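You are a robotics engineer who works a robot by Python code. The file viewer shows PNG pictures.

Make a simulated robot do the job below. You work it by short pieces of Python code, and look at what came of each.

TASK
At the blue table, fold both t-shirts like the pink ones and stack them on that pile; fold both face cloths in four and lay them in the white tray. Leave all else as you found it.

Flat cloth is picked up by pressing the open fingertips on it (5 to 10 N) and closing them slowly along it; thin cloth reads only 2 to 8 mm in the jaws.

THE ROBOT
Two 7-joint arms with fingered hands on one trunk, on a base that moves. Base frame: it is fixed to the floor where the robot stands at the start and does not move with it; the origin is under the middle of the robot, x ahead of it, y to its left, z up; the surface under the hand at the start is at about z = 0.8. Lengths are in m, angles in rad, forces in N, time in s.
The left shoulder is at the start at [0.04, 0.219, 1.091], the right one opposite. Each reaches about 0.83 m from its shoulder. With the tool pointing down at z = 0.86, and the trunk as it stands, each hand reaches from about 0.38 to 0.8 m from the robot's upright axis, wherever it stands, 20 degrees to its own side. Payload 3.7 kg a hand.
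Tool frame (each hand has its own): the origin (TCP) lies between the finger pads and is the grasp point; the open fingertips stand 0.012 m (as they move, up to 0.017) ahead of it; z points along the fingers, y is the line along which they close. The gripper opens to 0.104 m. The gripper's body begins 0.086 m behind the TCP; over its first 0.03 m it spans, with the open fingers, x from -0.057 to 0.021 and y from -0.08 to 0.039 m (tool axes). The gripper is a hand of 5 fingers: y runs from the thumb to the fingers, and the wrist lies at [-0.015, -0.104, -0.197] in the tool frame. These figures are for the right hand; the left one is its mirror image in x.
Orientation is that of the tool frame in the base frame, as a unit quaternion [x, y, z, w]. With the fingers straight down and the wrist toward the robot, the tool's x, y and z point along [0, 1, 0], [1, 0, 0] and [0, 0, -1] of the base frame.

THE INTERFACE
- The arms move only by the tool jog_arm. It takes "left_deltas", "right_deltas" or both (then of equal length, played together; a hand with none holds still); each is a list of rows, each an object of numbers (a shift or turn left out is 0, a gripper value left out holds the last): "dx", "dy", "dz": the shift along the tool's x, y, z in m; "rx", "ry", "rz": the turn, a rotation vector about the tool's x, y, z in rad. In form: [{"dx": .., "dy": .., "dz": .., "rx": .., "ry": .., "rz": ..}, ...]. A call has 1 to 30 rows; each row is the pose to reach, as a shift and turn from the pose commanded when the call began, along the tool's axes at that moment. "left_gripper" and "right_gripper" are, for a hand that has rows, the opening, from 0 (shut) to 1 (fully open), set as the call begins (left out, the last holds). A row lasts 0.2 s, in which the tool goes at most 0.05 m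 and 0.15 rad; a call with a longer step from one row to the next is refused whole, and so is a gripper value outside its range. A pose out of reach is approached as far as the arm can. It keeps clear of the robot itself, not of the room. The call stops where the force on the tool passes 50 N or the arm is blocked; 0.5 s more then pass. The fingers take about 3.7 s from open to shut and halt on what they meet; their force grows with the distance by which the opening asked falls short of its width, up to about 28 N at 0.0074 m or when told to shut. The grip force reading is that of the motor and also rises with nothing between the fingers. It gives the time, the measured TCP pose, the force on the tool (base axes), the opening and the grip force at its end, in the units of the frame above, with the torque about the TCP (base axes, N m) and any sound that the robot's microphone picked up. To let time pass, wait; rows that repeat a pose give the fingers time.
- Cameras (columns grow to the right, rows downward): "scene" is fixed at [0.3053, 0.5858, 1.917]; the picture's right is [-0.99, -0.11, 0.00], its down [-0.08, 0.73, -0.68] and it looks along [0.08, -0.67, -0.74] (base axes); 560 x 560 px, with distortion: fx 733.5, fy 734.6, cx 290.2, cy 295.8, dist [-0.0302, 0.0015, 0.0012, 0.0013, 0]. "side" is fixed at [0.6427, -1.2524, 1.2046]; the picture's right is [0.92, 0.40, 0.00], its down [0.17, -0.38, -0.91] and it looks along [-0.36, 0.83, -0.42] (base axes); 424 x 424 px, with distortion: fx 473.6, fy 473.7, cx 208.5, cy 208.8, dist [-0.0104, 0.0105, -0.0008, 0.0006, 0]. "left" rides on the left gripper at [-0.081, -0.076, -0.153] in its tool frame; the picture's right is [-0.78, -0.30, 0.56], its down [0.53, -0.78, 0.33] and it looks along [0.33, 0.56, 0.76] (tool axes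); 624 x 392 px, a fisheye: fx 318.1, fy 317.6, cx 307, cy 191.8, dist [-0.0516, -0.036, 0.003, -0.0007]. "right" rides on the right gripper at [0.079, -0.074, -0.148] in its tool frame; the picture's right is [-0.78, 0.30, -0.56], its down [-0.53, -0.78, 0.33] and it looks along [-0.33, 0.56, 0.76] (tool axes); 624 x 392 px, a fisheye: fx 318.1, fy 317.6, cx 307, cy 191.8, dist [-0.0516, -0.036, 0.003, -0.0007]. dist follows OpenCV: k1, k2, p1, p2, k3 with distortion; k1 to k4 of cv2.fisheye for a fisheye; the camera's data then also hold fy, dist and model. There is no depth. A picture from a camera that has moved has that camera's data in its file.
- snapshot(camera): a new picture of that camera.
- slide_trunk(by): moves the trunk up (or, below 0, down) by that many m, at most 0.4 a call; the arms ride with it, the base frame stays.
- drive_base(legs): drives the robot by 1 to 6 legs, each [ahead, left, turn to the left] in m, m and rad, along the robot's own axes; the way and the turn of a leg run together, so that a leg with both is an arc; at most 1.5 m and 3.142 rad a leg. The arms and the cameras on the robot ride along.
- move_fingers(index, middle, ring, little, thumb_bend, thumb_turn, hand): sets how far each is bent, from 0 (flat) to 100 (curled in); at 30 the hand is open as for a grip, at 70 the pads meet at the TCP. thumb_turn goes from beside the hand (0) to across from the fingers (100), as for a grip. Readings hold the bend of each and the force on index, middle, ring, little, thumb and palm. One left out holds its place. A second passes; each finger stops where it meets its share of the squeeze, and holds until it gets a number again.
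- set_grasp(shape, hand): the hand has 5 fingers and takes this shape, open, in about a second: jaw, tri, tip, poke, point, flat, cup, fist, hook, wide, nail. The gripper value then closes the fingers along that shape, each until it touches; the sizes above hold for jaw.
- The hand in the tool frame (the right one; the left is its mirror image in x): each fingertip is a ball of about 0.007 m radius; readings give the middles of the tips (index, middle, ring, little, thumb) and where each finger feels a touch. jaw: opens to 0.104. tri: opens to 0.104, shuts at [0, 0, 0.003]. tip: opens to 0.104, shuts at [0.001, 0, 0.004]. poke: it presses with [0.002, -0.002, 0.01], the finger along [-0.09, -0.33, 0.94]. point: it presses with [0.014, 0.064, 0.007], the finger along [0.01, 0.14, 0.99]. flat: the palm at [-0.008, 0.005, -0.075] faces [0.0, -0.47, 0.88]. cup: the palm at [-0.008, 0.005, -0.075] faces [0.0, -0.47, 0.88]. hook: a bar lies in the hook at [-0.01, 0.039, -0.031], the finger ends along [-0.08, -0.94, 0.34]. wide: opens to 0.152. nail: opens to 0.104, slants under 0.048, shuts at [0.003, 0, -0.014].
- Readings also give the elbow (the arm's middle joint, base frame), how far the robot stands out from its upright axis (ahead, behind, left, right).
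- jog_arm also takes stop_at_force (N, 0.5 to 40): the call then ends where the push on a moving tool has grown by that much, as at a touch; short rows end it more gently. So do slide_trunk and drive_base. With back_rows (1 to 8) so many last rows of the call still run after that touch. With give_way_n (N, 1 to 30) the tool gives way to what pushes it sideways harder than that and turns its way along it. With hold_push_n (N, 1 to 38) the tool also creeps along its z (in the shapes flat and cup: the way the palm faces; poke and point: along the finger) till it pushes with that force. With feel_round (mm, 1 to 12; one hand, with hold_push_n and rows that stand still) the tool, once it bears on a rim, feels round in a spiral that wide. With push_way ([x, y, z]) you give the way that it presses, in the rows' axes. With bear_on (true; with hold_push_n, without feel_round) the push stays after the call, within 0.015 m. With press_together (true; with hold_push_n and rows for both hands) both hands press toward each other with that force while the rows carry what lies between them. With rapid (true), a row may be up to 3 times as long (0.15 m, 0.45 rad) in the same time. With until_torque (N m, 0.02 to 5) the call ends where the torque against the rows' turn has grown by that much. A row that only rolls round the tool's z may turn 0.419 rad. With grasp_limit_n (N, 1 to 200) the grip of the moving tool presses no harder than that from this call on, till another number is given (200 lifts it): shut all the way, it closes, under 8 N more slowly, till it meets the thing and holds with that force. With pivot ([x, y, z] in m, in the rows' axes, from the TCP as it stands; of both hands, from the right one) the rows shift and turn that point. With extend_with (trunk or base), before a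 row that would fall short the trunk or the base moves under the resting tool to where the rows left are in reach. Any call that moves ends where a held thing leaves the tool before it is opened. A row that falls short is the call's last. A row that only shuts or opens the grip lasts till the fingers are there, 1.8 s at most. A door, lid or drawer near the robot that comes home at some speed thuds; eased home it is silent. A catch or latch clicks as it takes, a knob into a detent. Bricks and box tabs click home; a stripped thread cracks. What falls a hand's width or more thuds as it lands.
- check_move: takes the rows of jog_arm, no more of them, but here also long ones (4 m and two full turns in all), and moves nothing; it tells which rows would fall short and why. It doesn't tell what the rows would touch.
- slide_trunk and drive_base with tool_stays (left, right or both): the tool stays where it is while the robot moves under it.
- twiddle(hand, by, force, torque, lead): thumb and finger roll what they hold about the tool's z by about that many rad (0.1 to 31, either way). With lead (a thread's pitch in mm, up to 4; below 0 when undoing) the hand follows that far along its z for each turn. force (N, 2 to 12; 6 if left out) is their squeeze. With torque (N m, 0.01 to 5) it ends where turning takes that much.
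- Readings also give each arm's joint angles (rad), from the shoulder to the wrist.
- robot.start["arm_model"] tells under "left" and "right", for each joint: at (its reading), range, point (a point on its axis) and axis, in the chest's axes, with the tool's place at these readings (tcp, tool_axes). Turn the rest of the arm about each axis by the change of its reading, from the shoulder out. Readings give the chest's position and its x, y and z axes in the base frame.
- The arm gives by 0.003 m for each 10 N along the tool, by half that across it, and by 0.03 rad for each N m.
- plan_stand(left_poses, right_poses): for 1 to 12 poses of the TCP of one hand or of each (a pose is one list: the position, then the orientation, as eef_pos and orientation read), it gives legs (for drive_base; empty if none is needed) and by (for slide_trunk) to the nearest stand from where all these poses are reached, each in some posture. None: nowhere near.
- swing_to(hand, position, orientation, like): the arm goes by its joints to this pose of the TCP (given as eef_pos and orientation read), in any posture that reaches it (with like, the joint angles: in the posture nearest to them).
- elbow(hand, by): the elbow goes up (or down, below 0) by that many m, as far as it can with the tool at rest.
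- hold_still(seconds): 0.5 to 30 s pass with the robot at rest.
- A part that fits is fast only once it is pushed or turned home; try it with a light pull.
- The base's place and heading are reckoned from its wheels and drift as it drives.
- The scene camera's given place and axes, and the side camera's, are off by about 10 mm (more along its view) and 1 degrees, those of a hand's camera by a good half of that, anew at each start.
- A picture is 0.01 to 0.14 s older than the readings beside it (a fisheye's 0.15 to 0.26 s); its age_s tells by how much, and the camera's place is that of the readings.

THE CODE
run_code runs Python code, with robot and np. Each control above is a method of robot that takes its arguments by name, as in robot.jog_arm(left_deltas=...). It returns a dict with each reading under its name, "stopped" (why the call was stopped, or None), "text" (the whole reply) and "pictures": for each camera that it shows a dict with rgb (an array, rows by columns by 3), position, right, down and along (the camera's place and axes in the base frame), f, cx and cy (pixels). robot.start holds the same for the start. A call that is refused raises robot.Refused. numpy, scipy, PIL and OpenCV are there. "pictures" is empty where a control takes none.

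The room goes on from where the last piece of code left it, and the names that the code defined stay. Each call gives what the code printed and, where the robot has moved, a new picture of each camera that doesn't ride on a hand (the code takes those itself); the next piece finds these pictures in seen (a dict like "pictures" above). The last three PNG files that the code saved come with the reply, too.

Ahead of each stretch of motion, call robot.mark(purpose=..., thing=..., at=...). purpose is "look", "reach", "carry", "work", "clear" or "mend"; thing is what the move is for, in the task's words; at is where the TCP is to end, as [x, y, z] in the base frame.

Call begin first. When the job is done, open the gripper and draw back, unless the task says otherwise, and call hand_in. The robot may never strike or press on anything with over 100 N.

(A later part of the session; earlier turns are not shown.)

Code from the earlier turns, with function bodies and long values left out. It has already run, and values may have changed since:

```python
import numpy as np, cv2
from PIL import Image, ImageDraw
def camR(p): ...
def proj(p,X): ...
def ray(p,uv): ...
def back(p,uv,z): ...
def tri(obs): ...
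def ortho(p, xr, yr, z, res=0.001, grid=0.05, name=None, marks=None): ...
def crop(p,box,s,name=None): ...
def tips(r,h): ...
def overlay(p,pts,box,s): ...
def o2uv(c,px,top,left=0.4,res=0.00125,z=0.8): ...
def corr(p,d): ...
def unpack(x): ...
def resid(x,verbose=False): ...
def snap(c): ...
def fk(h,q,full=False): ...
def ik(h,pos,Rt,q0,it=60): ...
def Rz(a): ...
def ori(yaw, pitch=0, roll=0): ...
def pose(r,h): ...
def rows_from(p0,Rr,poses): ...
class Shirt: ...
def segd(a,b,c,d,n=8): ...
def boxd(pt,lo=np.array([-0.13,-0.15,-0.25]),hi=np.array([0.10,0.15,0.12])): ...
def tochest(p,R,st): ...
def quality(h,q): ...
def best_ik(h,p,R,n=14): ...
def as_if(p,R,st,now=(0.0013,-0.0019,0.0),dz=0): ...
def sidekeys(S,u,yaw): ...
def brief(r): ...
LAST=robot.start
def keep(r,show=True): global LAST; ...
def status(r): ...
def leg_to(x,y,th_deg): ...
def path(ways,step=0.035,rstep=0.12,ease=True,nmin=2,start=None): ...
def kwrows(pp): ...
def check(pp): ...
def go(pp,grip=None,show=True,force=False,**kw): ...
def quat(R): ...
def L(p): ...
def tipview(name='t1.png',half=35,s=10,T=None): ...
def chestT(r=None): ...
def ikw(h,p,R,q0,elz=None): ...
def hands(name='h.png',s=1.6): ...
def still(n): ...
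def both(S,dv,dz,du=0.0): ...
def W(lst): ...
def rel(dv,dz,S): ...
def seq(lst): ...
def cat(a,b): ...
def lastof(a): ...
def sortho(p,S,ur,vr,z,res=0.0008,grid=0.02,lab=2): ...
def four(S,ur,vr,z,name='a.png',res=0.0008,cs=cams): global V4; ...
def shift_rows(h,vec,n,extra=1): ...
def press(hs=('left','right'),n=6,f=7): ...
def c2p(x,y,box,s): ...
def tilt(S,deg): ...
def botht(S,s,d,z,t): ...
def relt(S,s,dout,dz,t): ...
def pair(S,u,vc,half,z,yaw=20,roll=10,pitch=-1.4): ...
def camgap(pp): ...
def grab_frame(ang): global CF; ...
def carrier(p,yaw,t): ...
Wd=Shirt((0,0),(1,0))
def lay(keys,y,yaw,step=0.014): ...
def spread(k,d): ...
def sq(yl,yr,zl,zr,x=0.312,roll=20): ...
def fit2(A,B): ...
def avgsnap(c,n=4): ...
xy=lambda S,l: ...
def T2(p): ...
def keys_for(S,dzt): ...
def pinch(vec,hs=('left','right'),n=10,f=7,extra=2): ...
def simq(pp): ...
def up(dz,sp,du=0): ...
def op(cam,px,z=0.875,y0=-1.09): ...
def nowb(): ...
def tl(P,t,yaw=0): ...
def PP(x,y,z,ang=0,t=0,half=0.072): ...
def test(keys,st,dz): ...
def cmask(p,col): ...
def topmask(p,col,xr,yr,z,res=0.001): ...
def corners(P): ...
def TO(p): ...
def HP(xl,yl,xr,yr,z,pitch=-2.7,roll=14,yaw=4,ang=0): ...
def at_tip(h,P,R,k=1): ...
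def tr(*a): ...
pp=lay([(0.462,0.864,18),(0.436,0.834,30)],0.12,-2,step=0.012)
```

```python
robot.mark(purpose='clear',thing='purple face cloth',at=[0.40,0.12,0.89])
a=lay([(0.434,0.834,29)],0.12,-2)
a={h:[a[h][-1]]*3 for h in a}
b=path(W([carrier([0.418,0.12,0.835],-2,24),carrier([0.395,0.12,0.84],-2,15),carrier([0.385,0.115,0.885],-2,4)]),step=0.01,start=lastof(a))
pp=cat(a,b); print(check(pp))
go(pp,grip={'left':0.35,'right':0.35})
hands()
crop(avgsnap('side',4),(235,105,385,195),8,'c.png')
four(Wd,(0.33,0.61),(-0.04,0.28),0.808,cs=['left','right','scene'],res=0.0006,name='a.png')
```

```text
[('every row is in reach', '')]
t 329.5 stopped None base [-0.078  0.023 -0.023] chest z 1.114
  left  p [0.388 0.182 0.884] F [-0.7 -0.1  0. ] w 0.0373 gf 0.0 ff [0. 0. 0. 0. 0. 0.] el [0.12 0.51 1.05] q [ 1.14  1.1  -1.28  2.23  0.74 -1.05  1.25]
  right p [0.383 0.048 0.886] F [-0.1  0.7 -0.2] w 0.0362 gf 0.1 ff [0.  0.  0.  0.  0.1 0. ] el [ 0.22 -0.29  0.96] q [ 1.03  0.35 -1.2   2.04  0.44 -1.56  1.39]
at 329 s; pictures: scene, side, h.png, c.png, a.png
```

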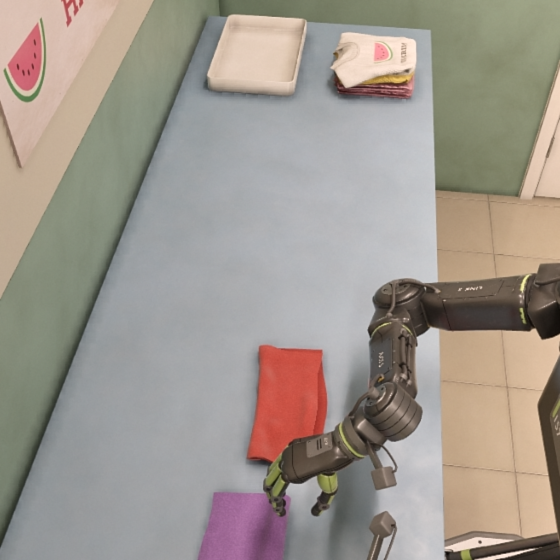

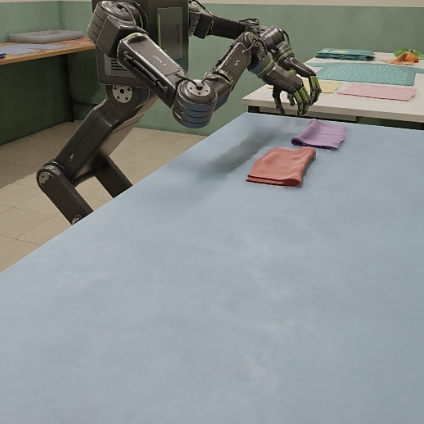

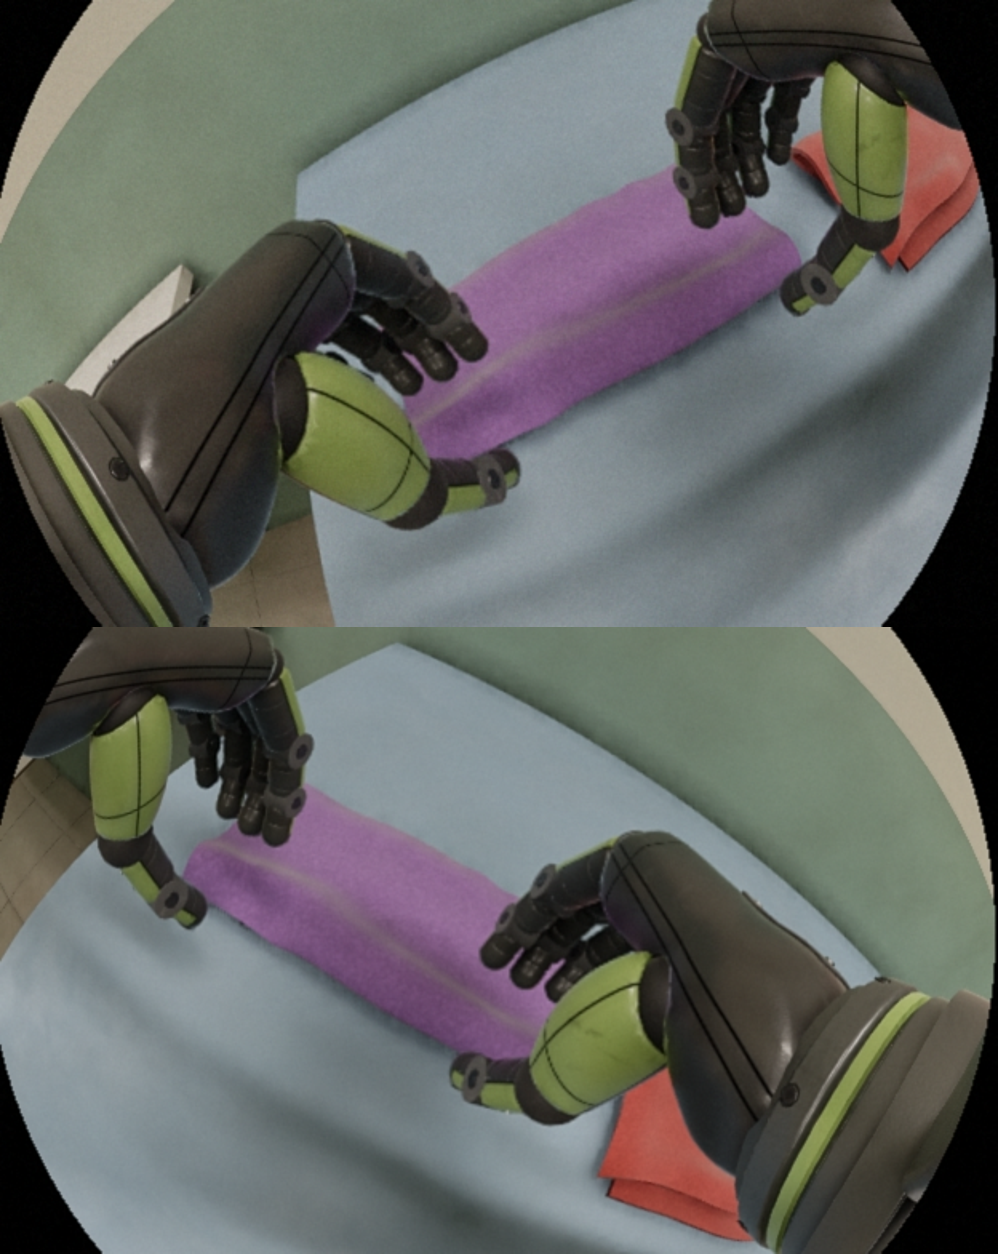

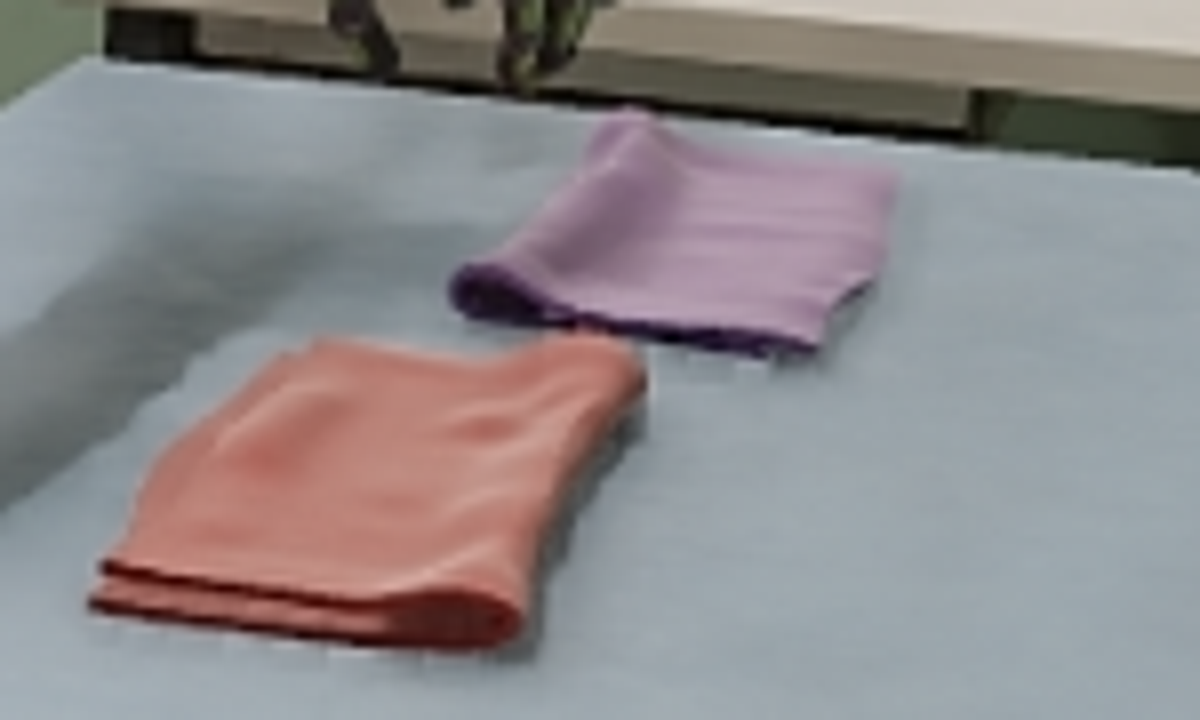

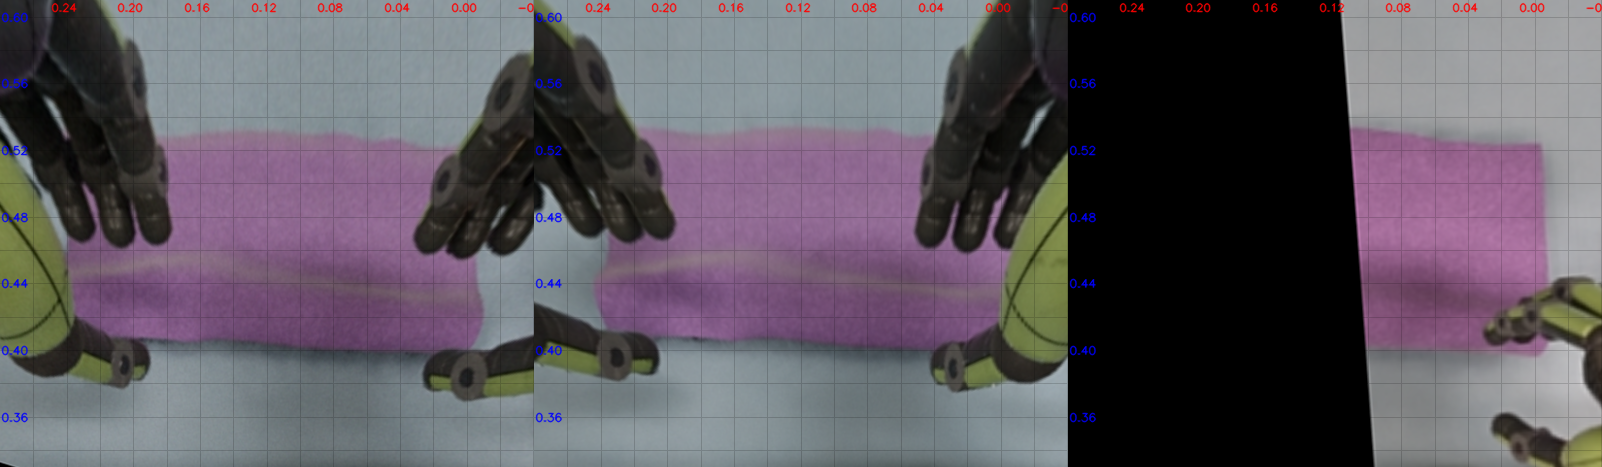

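```python
robot.mark(purpose='reach',thing='both face cloths',at=[0.42,-0.188,0.82])
def two(pl,yl,pr,yr,pitch=-0.8,rl=0,rr=0): return {'left':(np.array(pl,float),ori(yl,pitch,rl)),'right':(np.array(pr,float),ori(yr,pitch,rr))}
pp=path(W([two((0.42,0.165,0.89),-40,(0.40,-0.09,0.89),40,rl=-7,rr=7),two((0.453,0.122,0.872),-84,(0.42,-0.18,0.872),82),two((0.457,0.116,0.848),-92,(0.42,-0.188,0.848),90)]),step=0.03,rstep=0.135)
print(len(pp['left']),camgap(pp),check(pp))
for h,o in simq(pp).items(): print(h,o[-1])
```

```text
13 [0.084 0.129 0.156 0.168 0.178 0.185 0.19  0.194 0.197 0.199 0.202 0.206 0.207] [('every row is in reach', '')]
left (array([ 1.284,  0.578, -1.307,  1.282,  1.853, -1.212, -1.004]), array([0.238, 0.395, 1.04 ]), np.float64(3.331042422950461e-05))
right (array([ 1.119,  0.79 , -1.069,  1.387,  1.823, -1.371, -1.128]), array([ 0.167, -0.412,  1.021]), np.float64(2.04932619635832e-05))
at 329 s; pictures: scene, side
```

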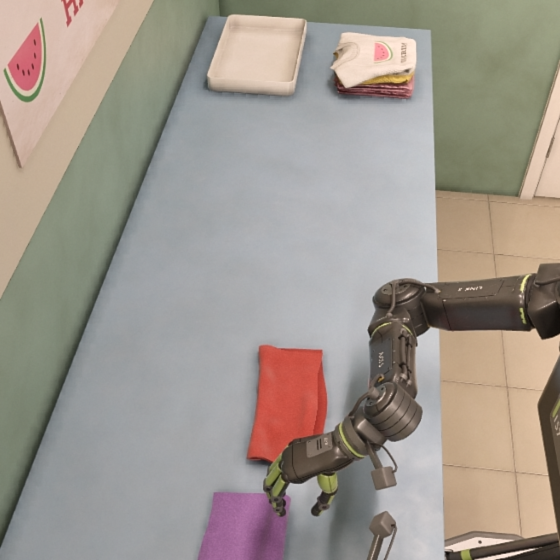

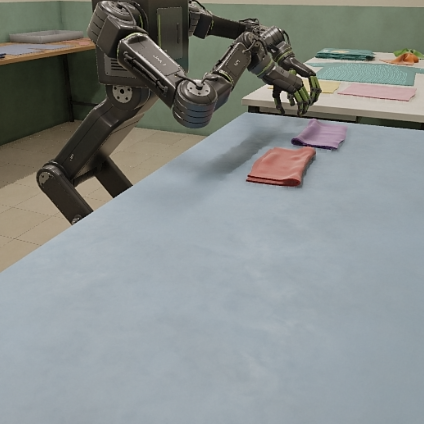

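```python
go(pp,grip={'left':0.56,'right':0.56})
hands()
four(Wd,(0.31,0.57),(-0.34,0.27),0.811,cs=['left','right'],res=0.0005,name='a.png')
im=np.array(Image.open('a.png')); w=im.shape[1]//2
Image.fromarray(np.vstack([im[:,:w],im[:,w:]])).save('a.png')
```

```text
t 333.2 stopped None base [-0.078  0.023 -0.023] chest z 1.113
  left  p [0.457 0.116 0.848] F [-0.5  0.2  0.3] w 0.0569 gf 0.0 ff [0.  0.  0.  0.  0.1 0. ] el [0.24 0.39 1.04] q [ 1.28  0.58 -1.29  1.29  1.85 -1.22 -1.01]
  right p [ 0.421 -0.188  0.848] F [ 0.   0.3 -0.2] w 0.0580 gf 0.0 ff [0.  0.  0.1 0.1 0.1 0. ] el [ 0.17 -0.41  1.02] q [ 1.11  0.78 -1.05  1.4   1.81 -1.38 -1.11]
at 333 s; pictures: scene, side, h.png, a.png
```

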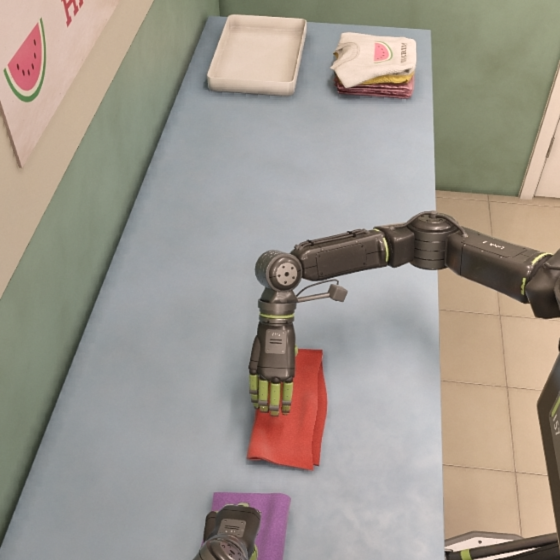

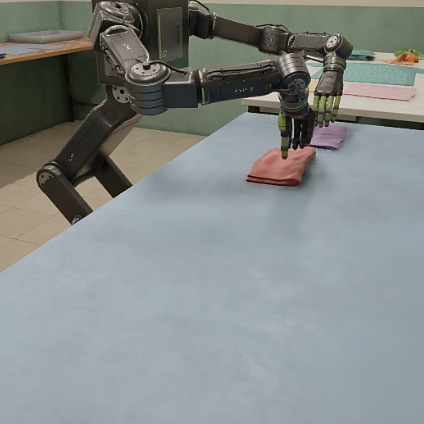

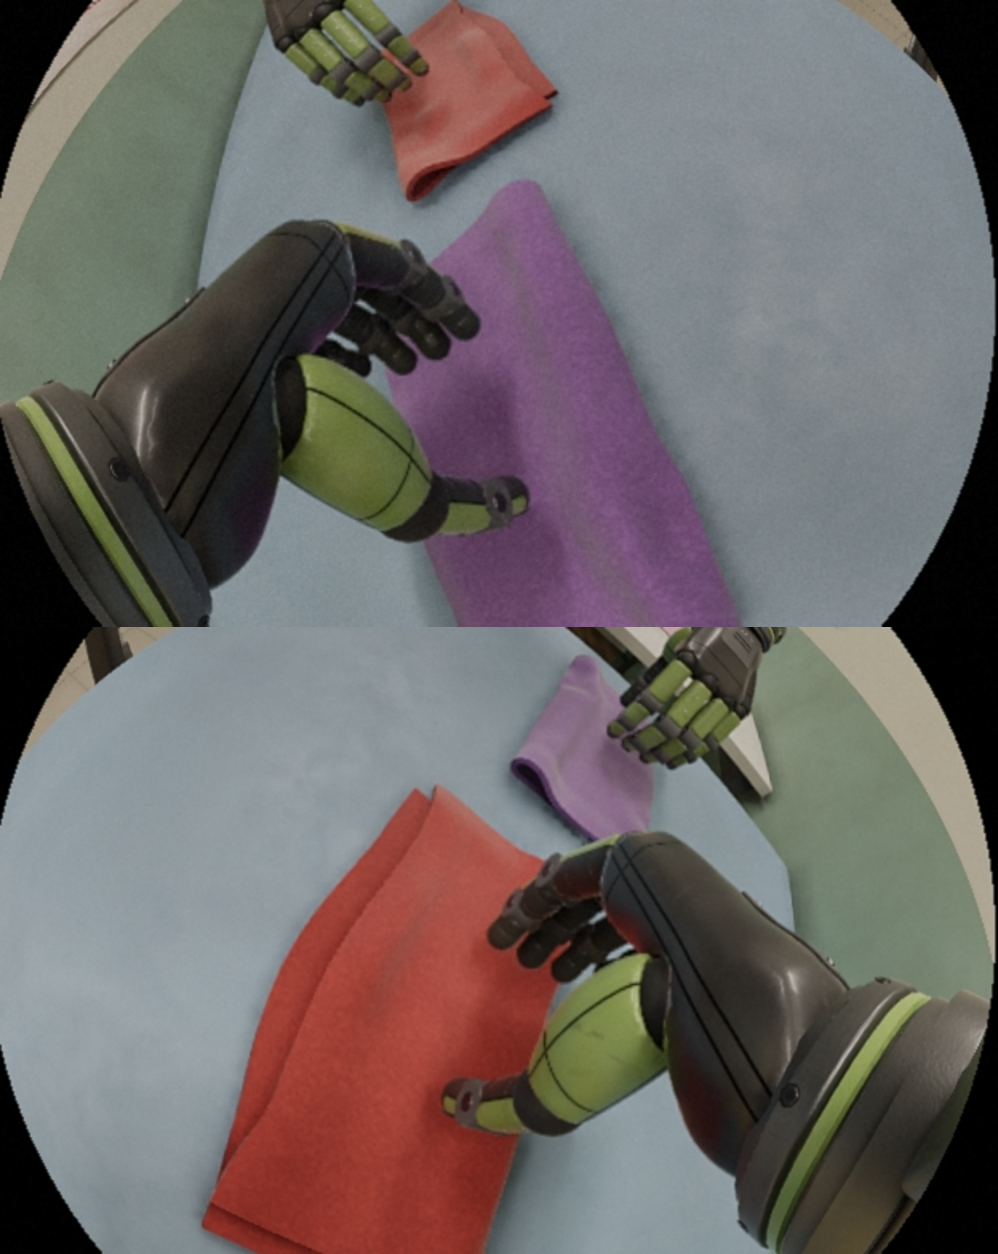

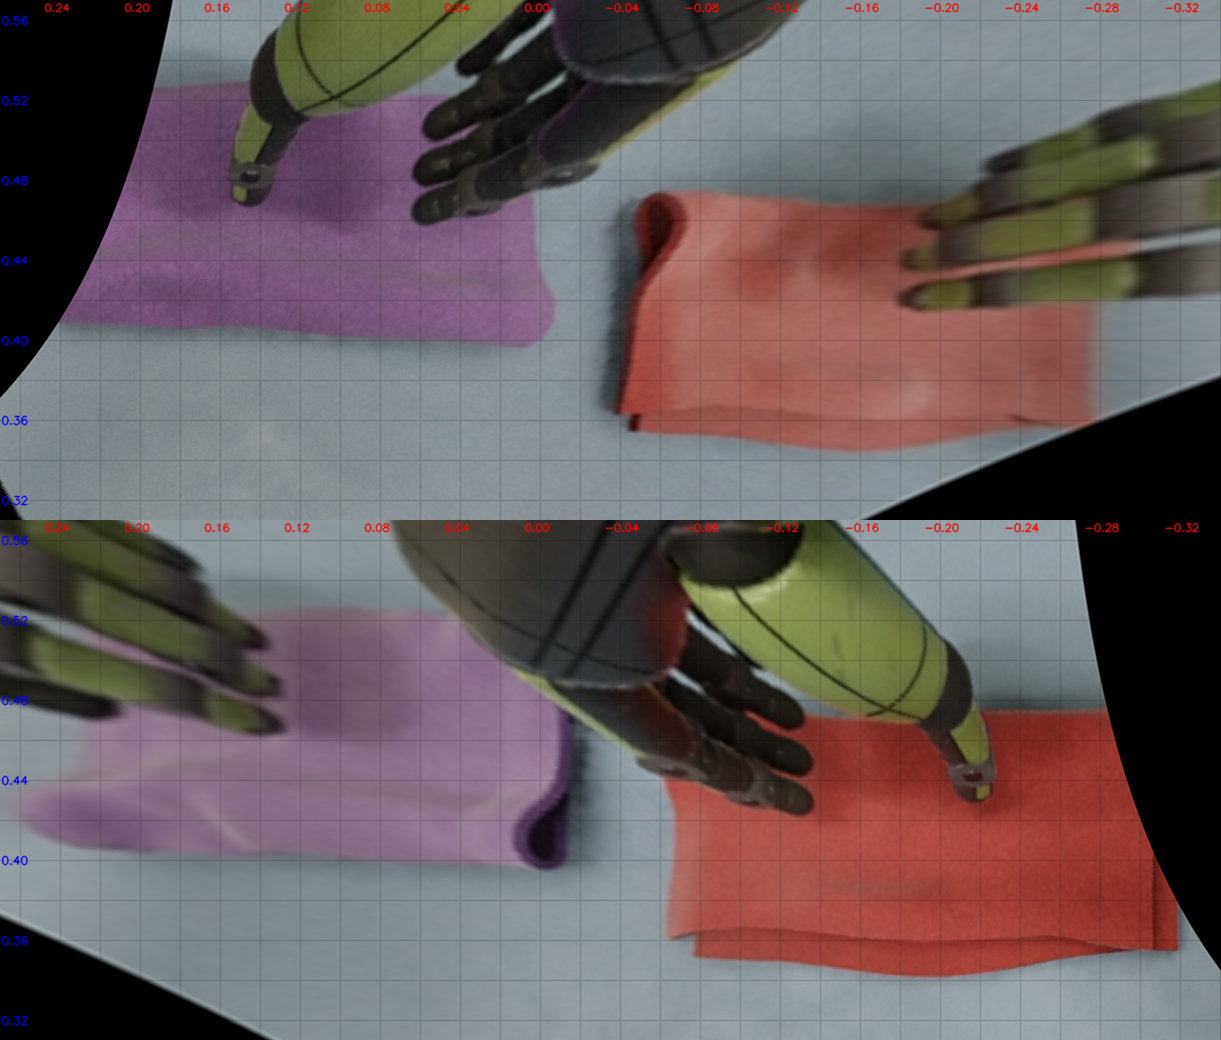

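```python
go(path(W([two((0.457,0.108,0.83),-92,(0.419,-0.182,0.83),90)]),step=0.008),show=False)
press(n=7,f=8)
pinch(np.zeros(3),n=10,f=8)
print(LAST['left_fingertips'],LAST['right_fingertips'])
hands()
def strips(z=0.809):
    four(Wd,(0.31,0.57),(-0.34,0.27),z,cs=['left','right'],res=0.0005,name='a.png')
    im=np.array(Image.open('a.png')); w=im.shape[1]//2
    Image.fromarray(np.vstack([im[:,:w],im[:,w:]])).save('a.png')
strips()
crop(avgsnap('side',4),(235,105,385,195),8,'c.png')
```

```text
t 336.2 stopped None base [-0.078  0.023 -0.023] chest z 1.113
  left  p [0.458 0.107 0.815] F [-1.1  0.5  6.7] w 0.0581 gf 0.0 ff [0.1 0.  0.  0.  0.  0. ] el [0.24 0.39 1.02] q [ 1.22  0.55 -1.3   1.25  1.82 -1.17 -1.04]
  right p [ 0.418 -0.182  0.818] F [-0.2 -0.2  7.4] w 0.0583 gf 0.1 ff [0.  0.  0.  0.  0.  0.1] el [ 0.16 -0.41  1.  ] q [ 1.06  0.76 -1.06  1.38  1.78 -1.34 -1.15]
{'left': [0.13, -0.1, 0.04], 'right': [-0.04, -0.01, 0.01]}
t 341.8 stopped None base [-0.078  0.023 -0.023] chest z 1.113
  left  p [0.458 0.107 0.815] F [-0.7  1.9  7.8] w 0.0000 gf 28.0 ff [0.  0.  0.1 0.  0.  0.1] el [0.24 0.39 1.02] q [ 1.22  0.55 -1.29  1.25  1.81 -1.17 -1.04]
  right p [ 0.419 -0.183  0.819] F [-0.4 -1.   7.9] w 0.0000 gf 28.3 ff [0.  0.1 0.1 0.  0.1 0.1] el [ 0.17 -0.41  1.01] q [ 1.06  0.76 -1.06  1.38  1.78 -1.34 -1.15]
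[[-0.0063, 0.0001, 0.0028], [0.0097, -0.0011, 0.0027], [0.0274, 0.0, 0.0006], [0.0428, 0.0015, -0.0117], [0.0011, -0.021, 0.0019]] [[0.0064, -0.0009, 0.003], [-0.0105, -0.0015, 0.0041], [-0.0271, 0.0, 0.0004], [-0.043, 0.0012, -0.0124], [0.0, -0.0206, 0.0028]]
at 342 s; pictures: scene, side, h.png, a.png, c.png
```

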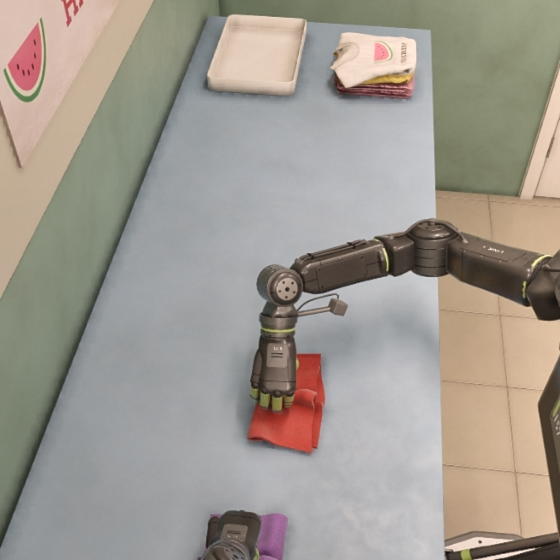

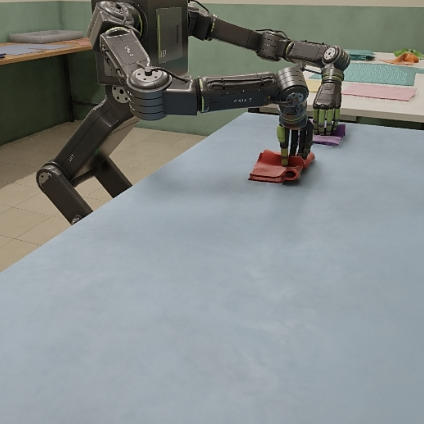

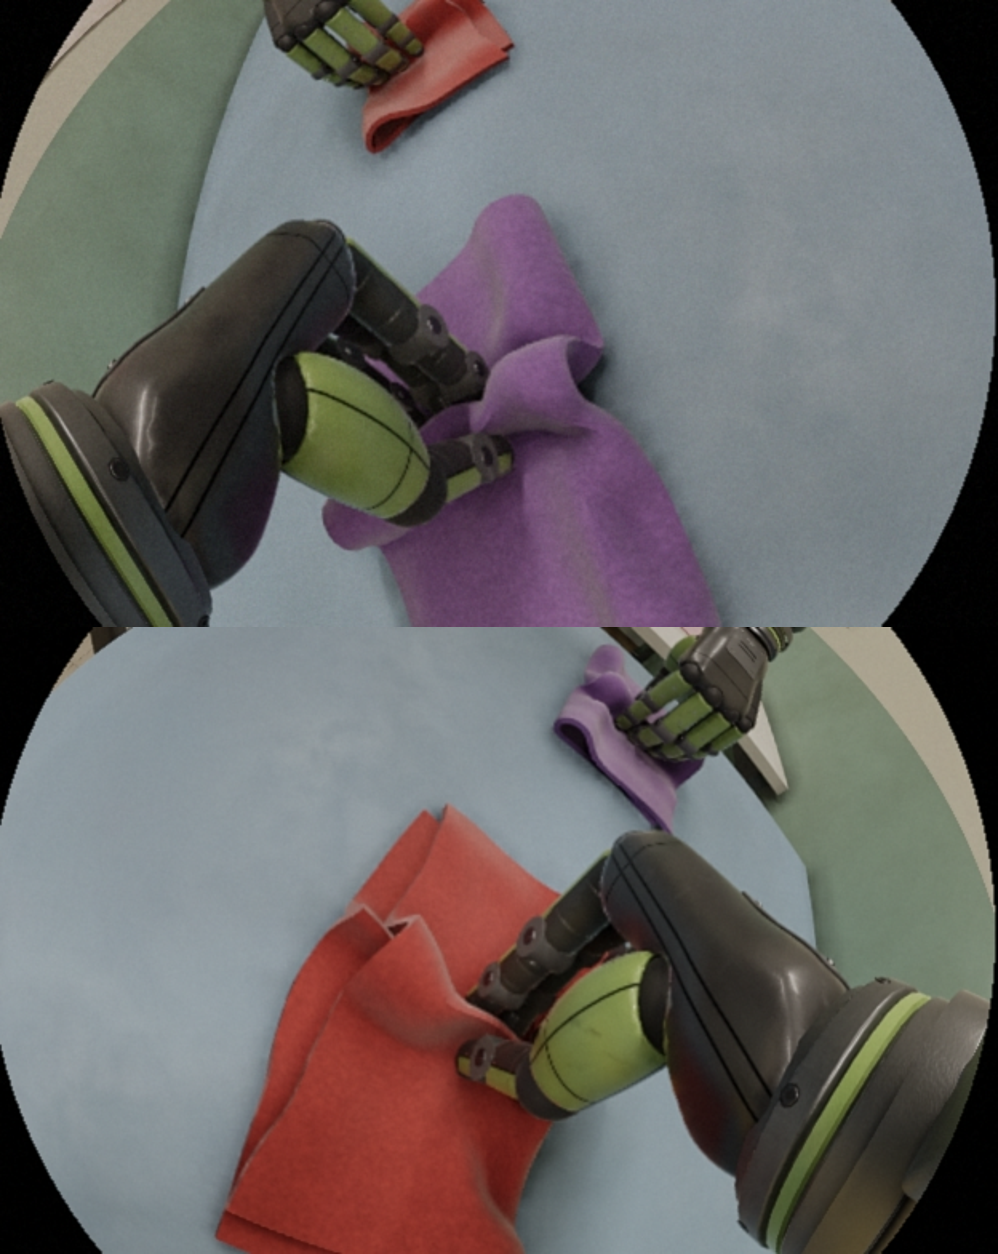

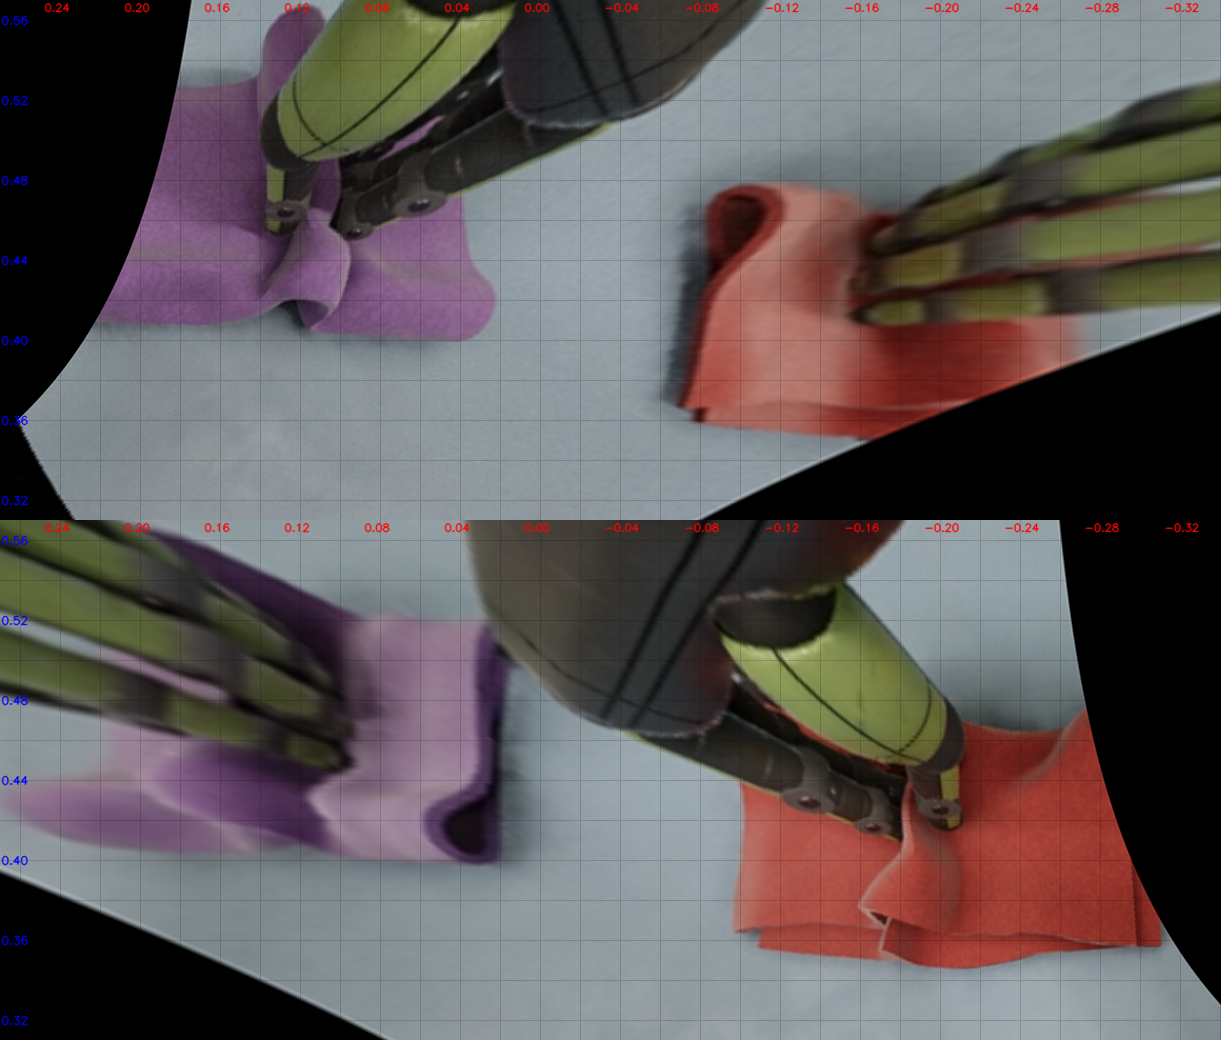

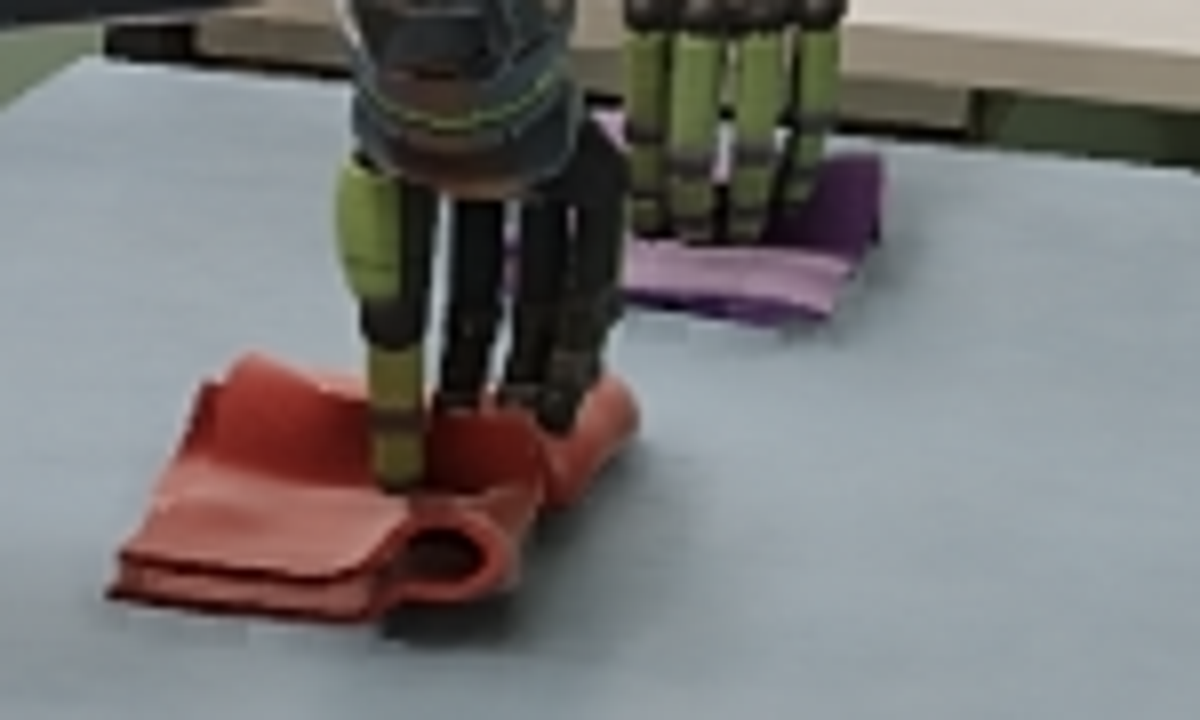

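```python
robot.mark(purpose='work',thing='both face cloths',at=[0.42,-0.183,0.96])
pp=path(W([two((0.458,0.107,0.845),-92,(0.419,-0.183,0.848),90),two((0.458,0.107,0.93),-92,(0.419,-0.183,0.93),90),two((0.458,0.107,0.96),-90,(0.419,-0.183,0.96),88)]),step=0.015)
go(pp)
hands()
crop(avgsnap('side',4),(225,65,385,195),7,'c.png')
crop(avgsnap('scene',4),(180,300,360,560),4,'b.png')
```

```text
t 344.3 stopped None base [-0.078  0.023 -0.023] chest z 1.114
  left  p [0.458 0.107 0.956] F [-0.4 -0.1 -0.2] w 0.0000 gf 28.0 ff [0.  0.  0.  0.1 0.  0. ] el [0.25 0.39 1.09] q [ 1.45  0.57 -1.22  1.32  1.88 -1.36 -0.82]
  right p [ 0.419 -0.183  0.956] F [-0.1  0.3 -0.6] w 0.0000 gf 27.6 ff [0. 0. 0. 0. 0. 0.] el [ 0.18 -0.41  1.06] q [ 1.28  0.78 -0.96  1.45  1.84 -1.54 -0.91]
at 346 s; pictures: scene, side, h.png, c.png, b.png
```

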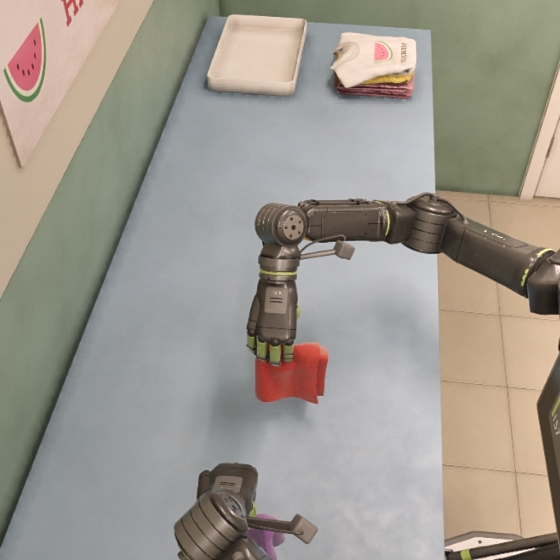

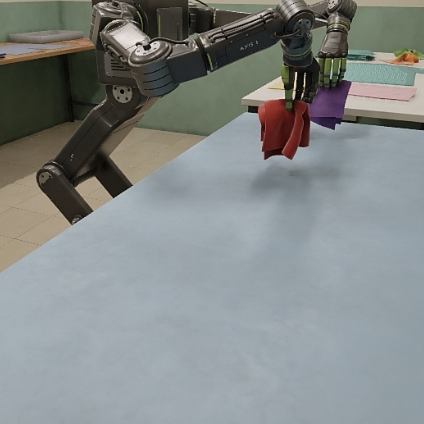

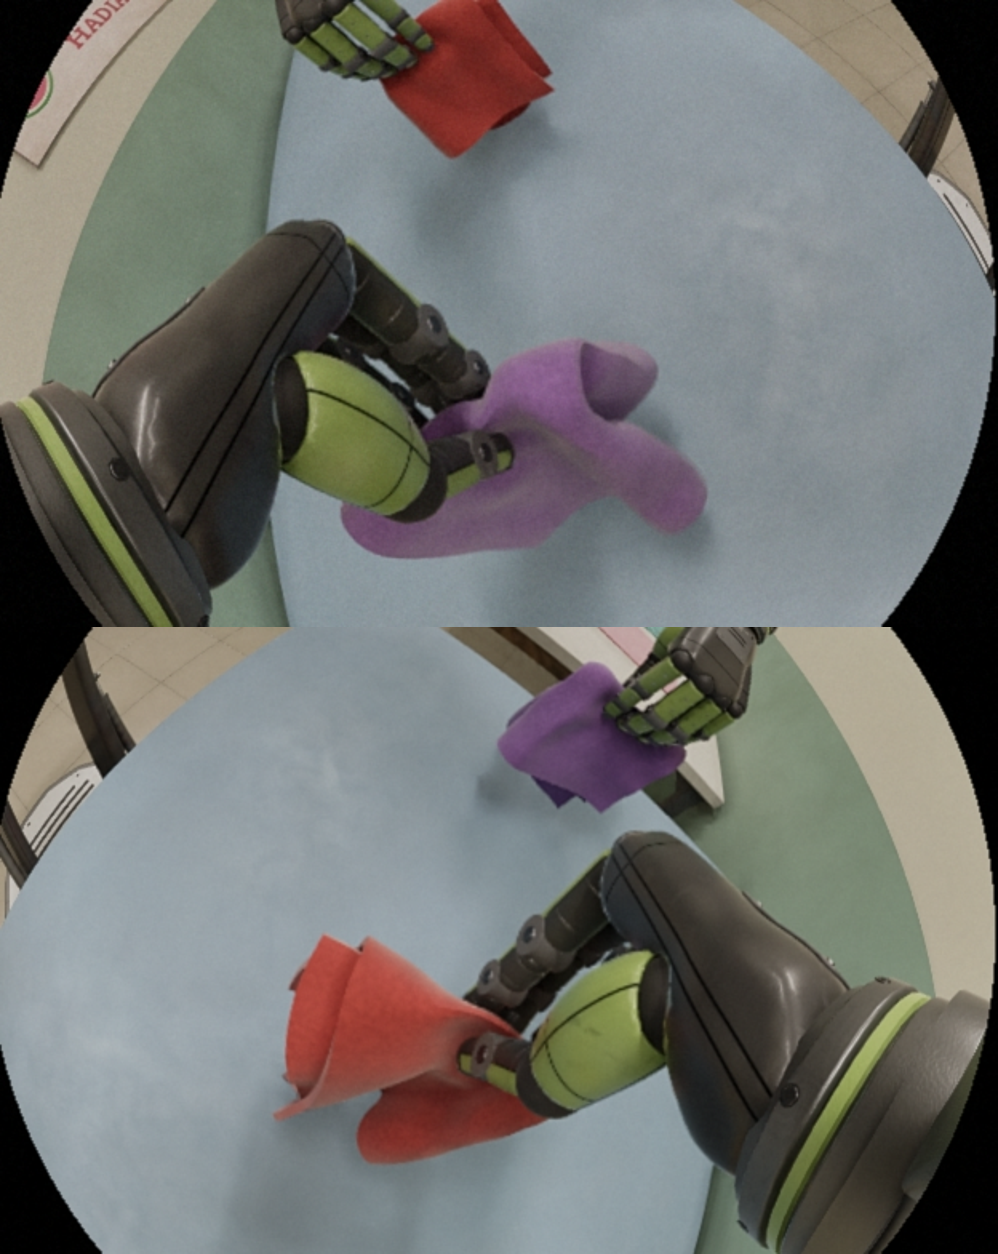

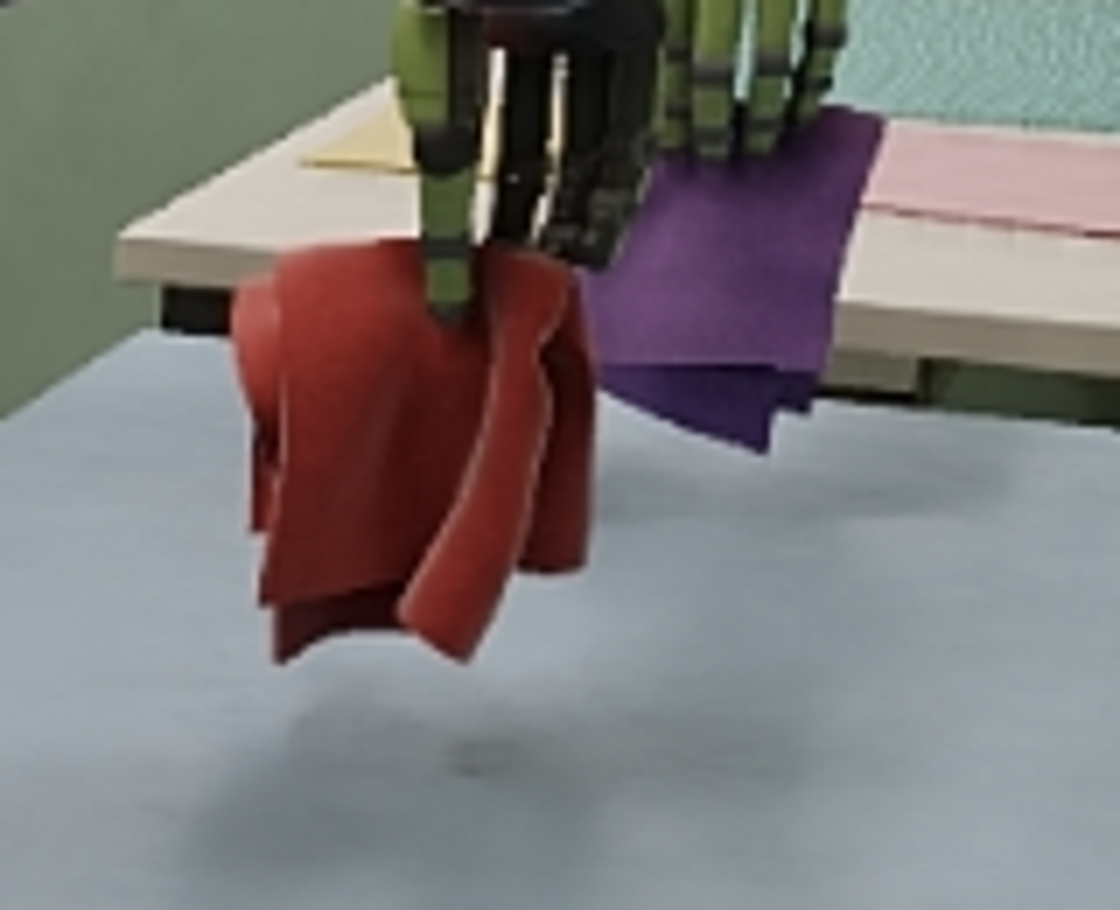

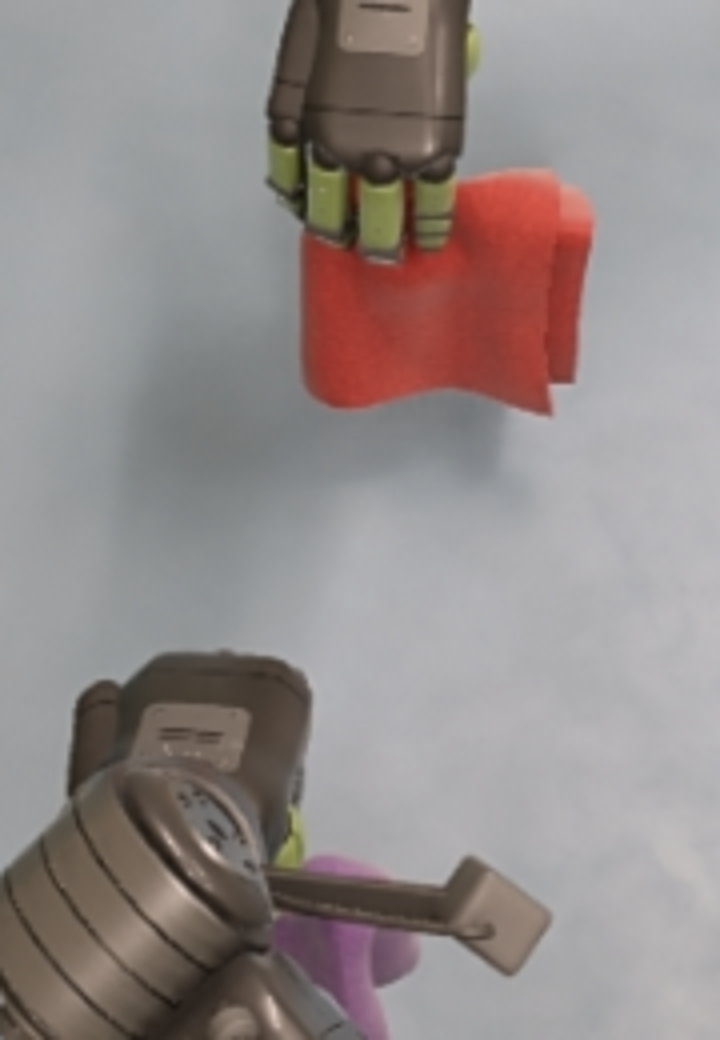

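```python
pd=seen['side']; pd=avgsnap('side',3)
crop(pd,(20,0,240,230),4,'c.png')
def ony(p,uv,y):
    o=p['position']; X=np.array(back(p,uv,0.5)).ravel(); return o+(X-o)*(y-o[1])/(X[1]-o[1])
for uv,y in [((160,84),-0.08),((187,74),0.12),((122,95),-0.04),((140,110),-0.04),((125,140),0.0)]: print(uv,ony(pd,uv,y))
def test2(keys,st,dz,q0=None):
    q=q0 or {'left':np.array([1.3,0.4,-1.3,1.2,1.0,-1.0,0.7]),'right':np.array([1.2,0.4,-1.15,1.2,0.8,-1.0,0.8])}
    n=nowb(); M=Rz(np.radians(st[2]-n[2]))
    for name,P in keys:
        s=name.ljust(8)
        for h in P:
            p,R=as_if(P[h][0],P[h][1],st,n,dz)
            q[h],e,el=ikw(h,p,R,q[h])
            c,Mc=chestT(); pts=fk(h,q[h],True)[2]; sh=c+Mc@pts[1]; w=c+Mc@pts[5]
            bk=lambda X: M@(X-[n[0],n[1],0])+[st[0],st[1],dz]
            s+=' | %s e%.3f d%.2f el %s w %s q%s'%(h[0],e,np.linalg.norm(w-sh),bk(el).round(2),bk(w).round(2),np.round(q[h],1))
        print(s)
def H1(h,x,y,z,t=0,yaw=0,roll=0): return {h:(np.array([x,y,z]),ori(yaw,-t,roll))}
keys=[('r0',H1('right',0.685,-1.43,0.97,5)),('r1',H1('right',0.66,-1.42,0.91,5)),('r2',H1('right',0.57,-1.40,0.835,18)),
('l0',H1('left',0.685,-1.25,0.97,5)),('l1',H1('left',0.66,-1.25,0.91,5)),('l2',H1('left',0.57,-1.25,0.835,18))]
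for st in [(-0.05,-1.19,-6),(-0.06,-1.17,-8)]:
    print(st); test2(keys,st,0)
```

```text
(160, 84) [ 0.034 -0.08   0.958]
(187, 74) [0.032 0.12  0.955]
(122, 95) [-0.113 -0.04   0.908]
(140, 110) [-0.055 -0.04   0.868]
(125, 140) [-0.138  0.     0.755]
(-0.05, -1.19, -6)
r0       | r e0.000 d0.60 el [ 0.28 -1.48  1.11] w [ 0.56 -1.45  1.16] q[ 1.5  0.2 -1.1  0.5  1.  -1.1  0.2]
r1       | r e0.000 d0.57 el [ 0.26 -1.52  1.06] w [ 0.54 -1.44  1.1 ] q[ 1.4  0.3 -1.1  0.9  0.9 -1.   0.4]
r2       | r e0.000 d0.46 el [ 0.18 -1.59  0.96] w [ 0.41 -1.42  0.99] q[ 0.9  0.6 -1.   1.6  0.4 -1.   0.9]
l0       | l e0.000 d0.61 el [ 0.31 -1.09  1.13] w [ 0.56 -1.24  1.16] q[ 1.6 -0.2 -1.3  0.3  0.9 -1.1  0.7]
l1       | l e0.000 d0.59 el [ 0.33 -1.03  1.09] w [ 0.54 -1.24  1.1 ] q[ 1.5 -0.  -1.4  0.7  0.8 -1.1  1. ]
l2       | l e0.000 d0.49 el [ 0.32 -0.96  1.02] w [ 0.41 -1.24  0.99] q[ 1.3  0.2 -1.5  1.4  0.3 -1.3  1.5]
(-0.06, -1.17, -8)
r0       | r e0.005 d0.61 el [ 0.27 -1.42  1.14] w [ 0.56 -1.44  1.16] q[ 1.6 -0.  -0.5  0.1  0.6 -1.  -0.1]
r1       | r e0.014 d0.61 el [ 0.27 -1.4   1.12] w [ 0.56 -1.44  1.1 ] q[ 1.5 -0.1 -1.   0.   1.1 -0.9 -0.1]
r2       | r e0.108 d0.61 el [ 0.26 -1.4   1.05] w [ 0.55 -1.43  1.  ] q[ 1.4 -0.1 -1.5  0.   1.6 -0.6 -0.2]
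l0       | l e0.006 d0.61 el [ 0.3  -1.1   1.14] w [ 0.56 -1.23  1.16] q[ 1.6 -0.3 -0.8  0.1  0.4 -1.   0.6]
l1       | l e0.010 d0.61 el [ 0.29 -1.12  1.11] w [ 0.55 -1.24  1.1 ] q[ 1.5 -0.3 -1.2  0.   0.8 -1.   0.6]
l2       | l e0.000 d0.50 el [ 0.3  -0.96  0.98] w [ 0.41 -1.24  0.99] q[ 1.1  0.2 -1.3  1.4  0.2 -1.3  1.3]
at 346 s; pictures: c.png
```

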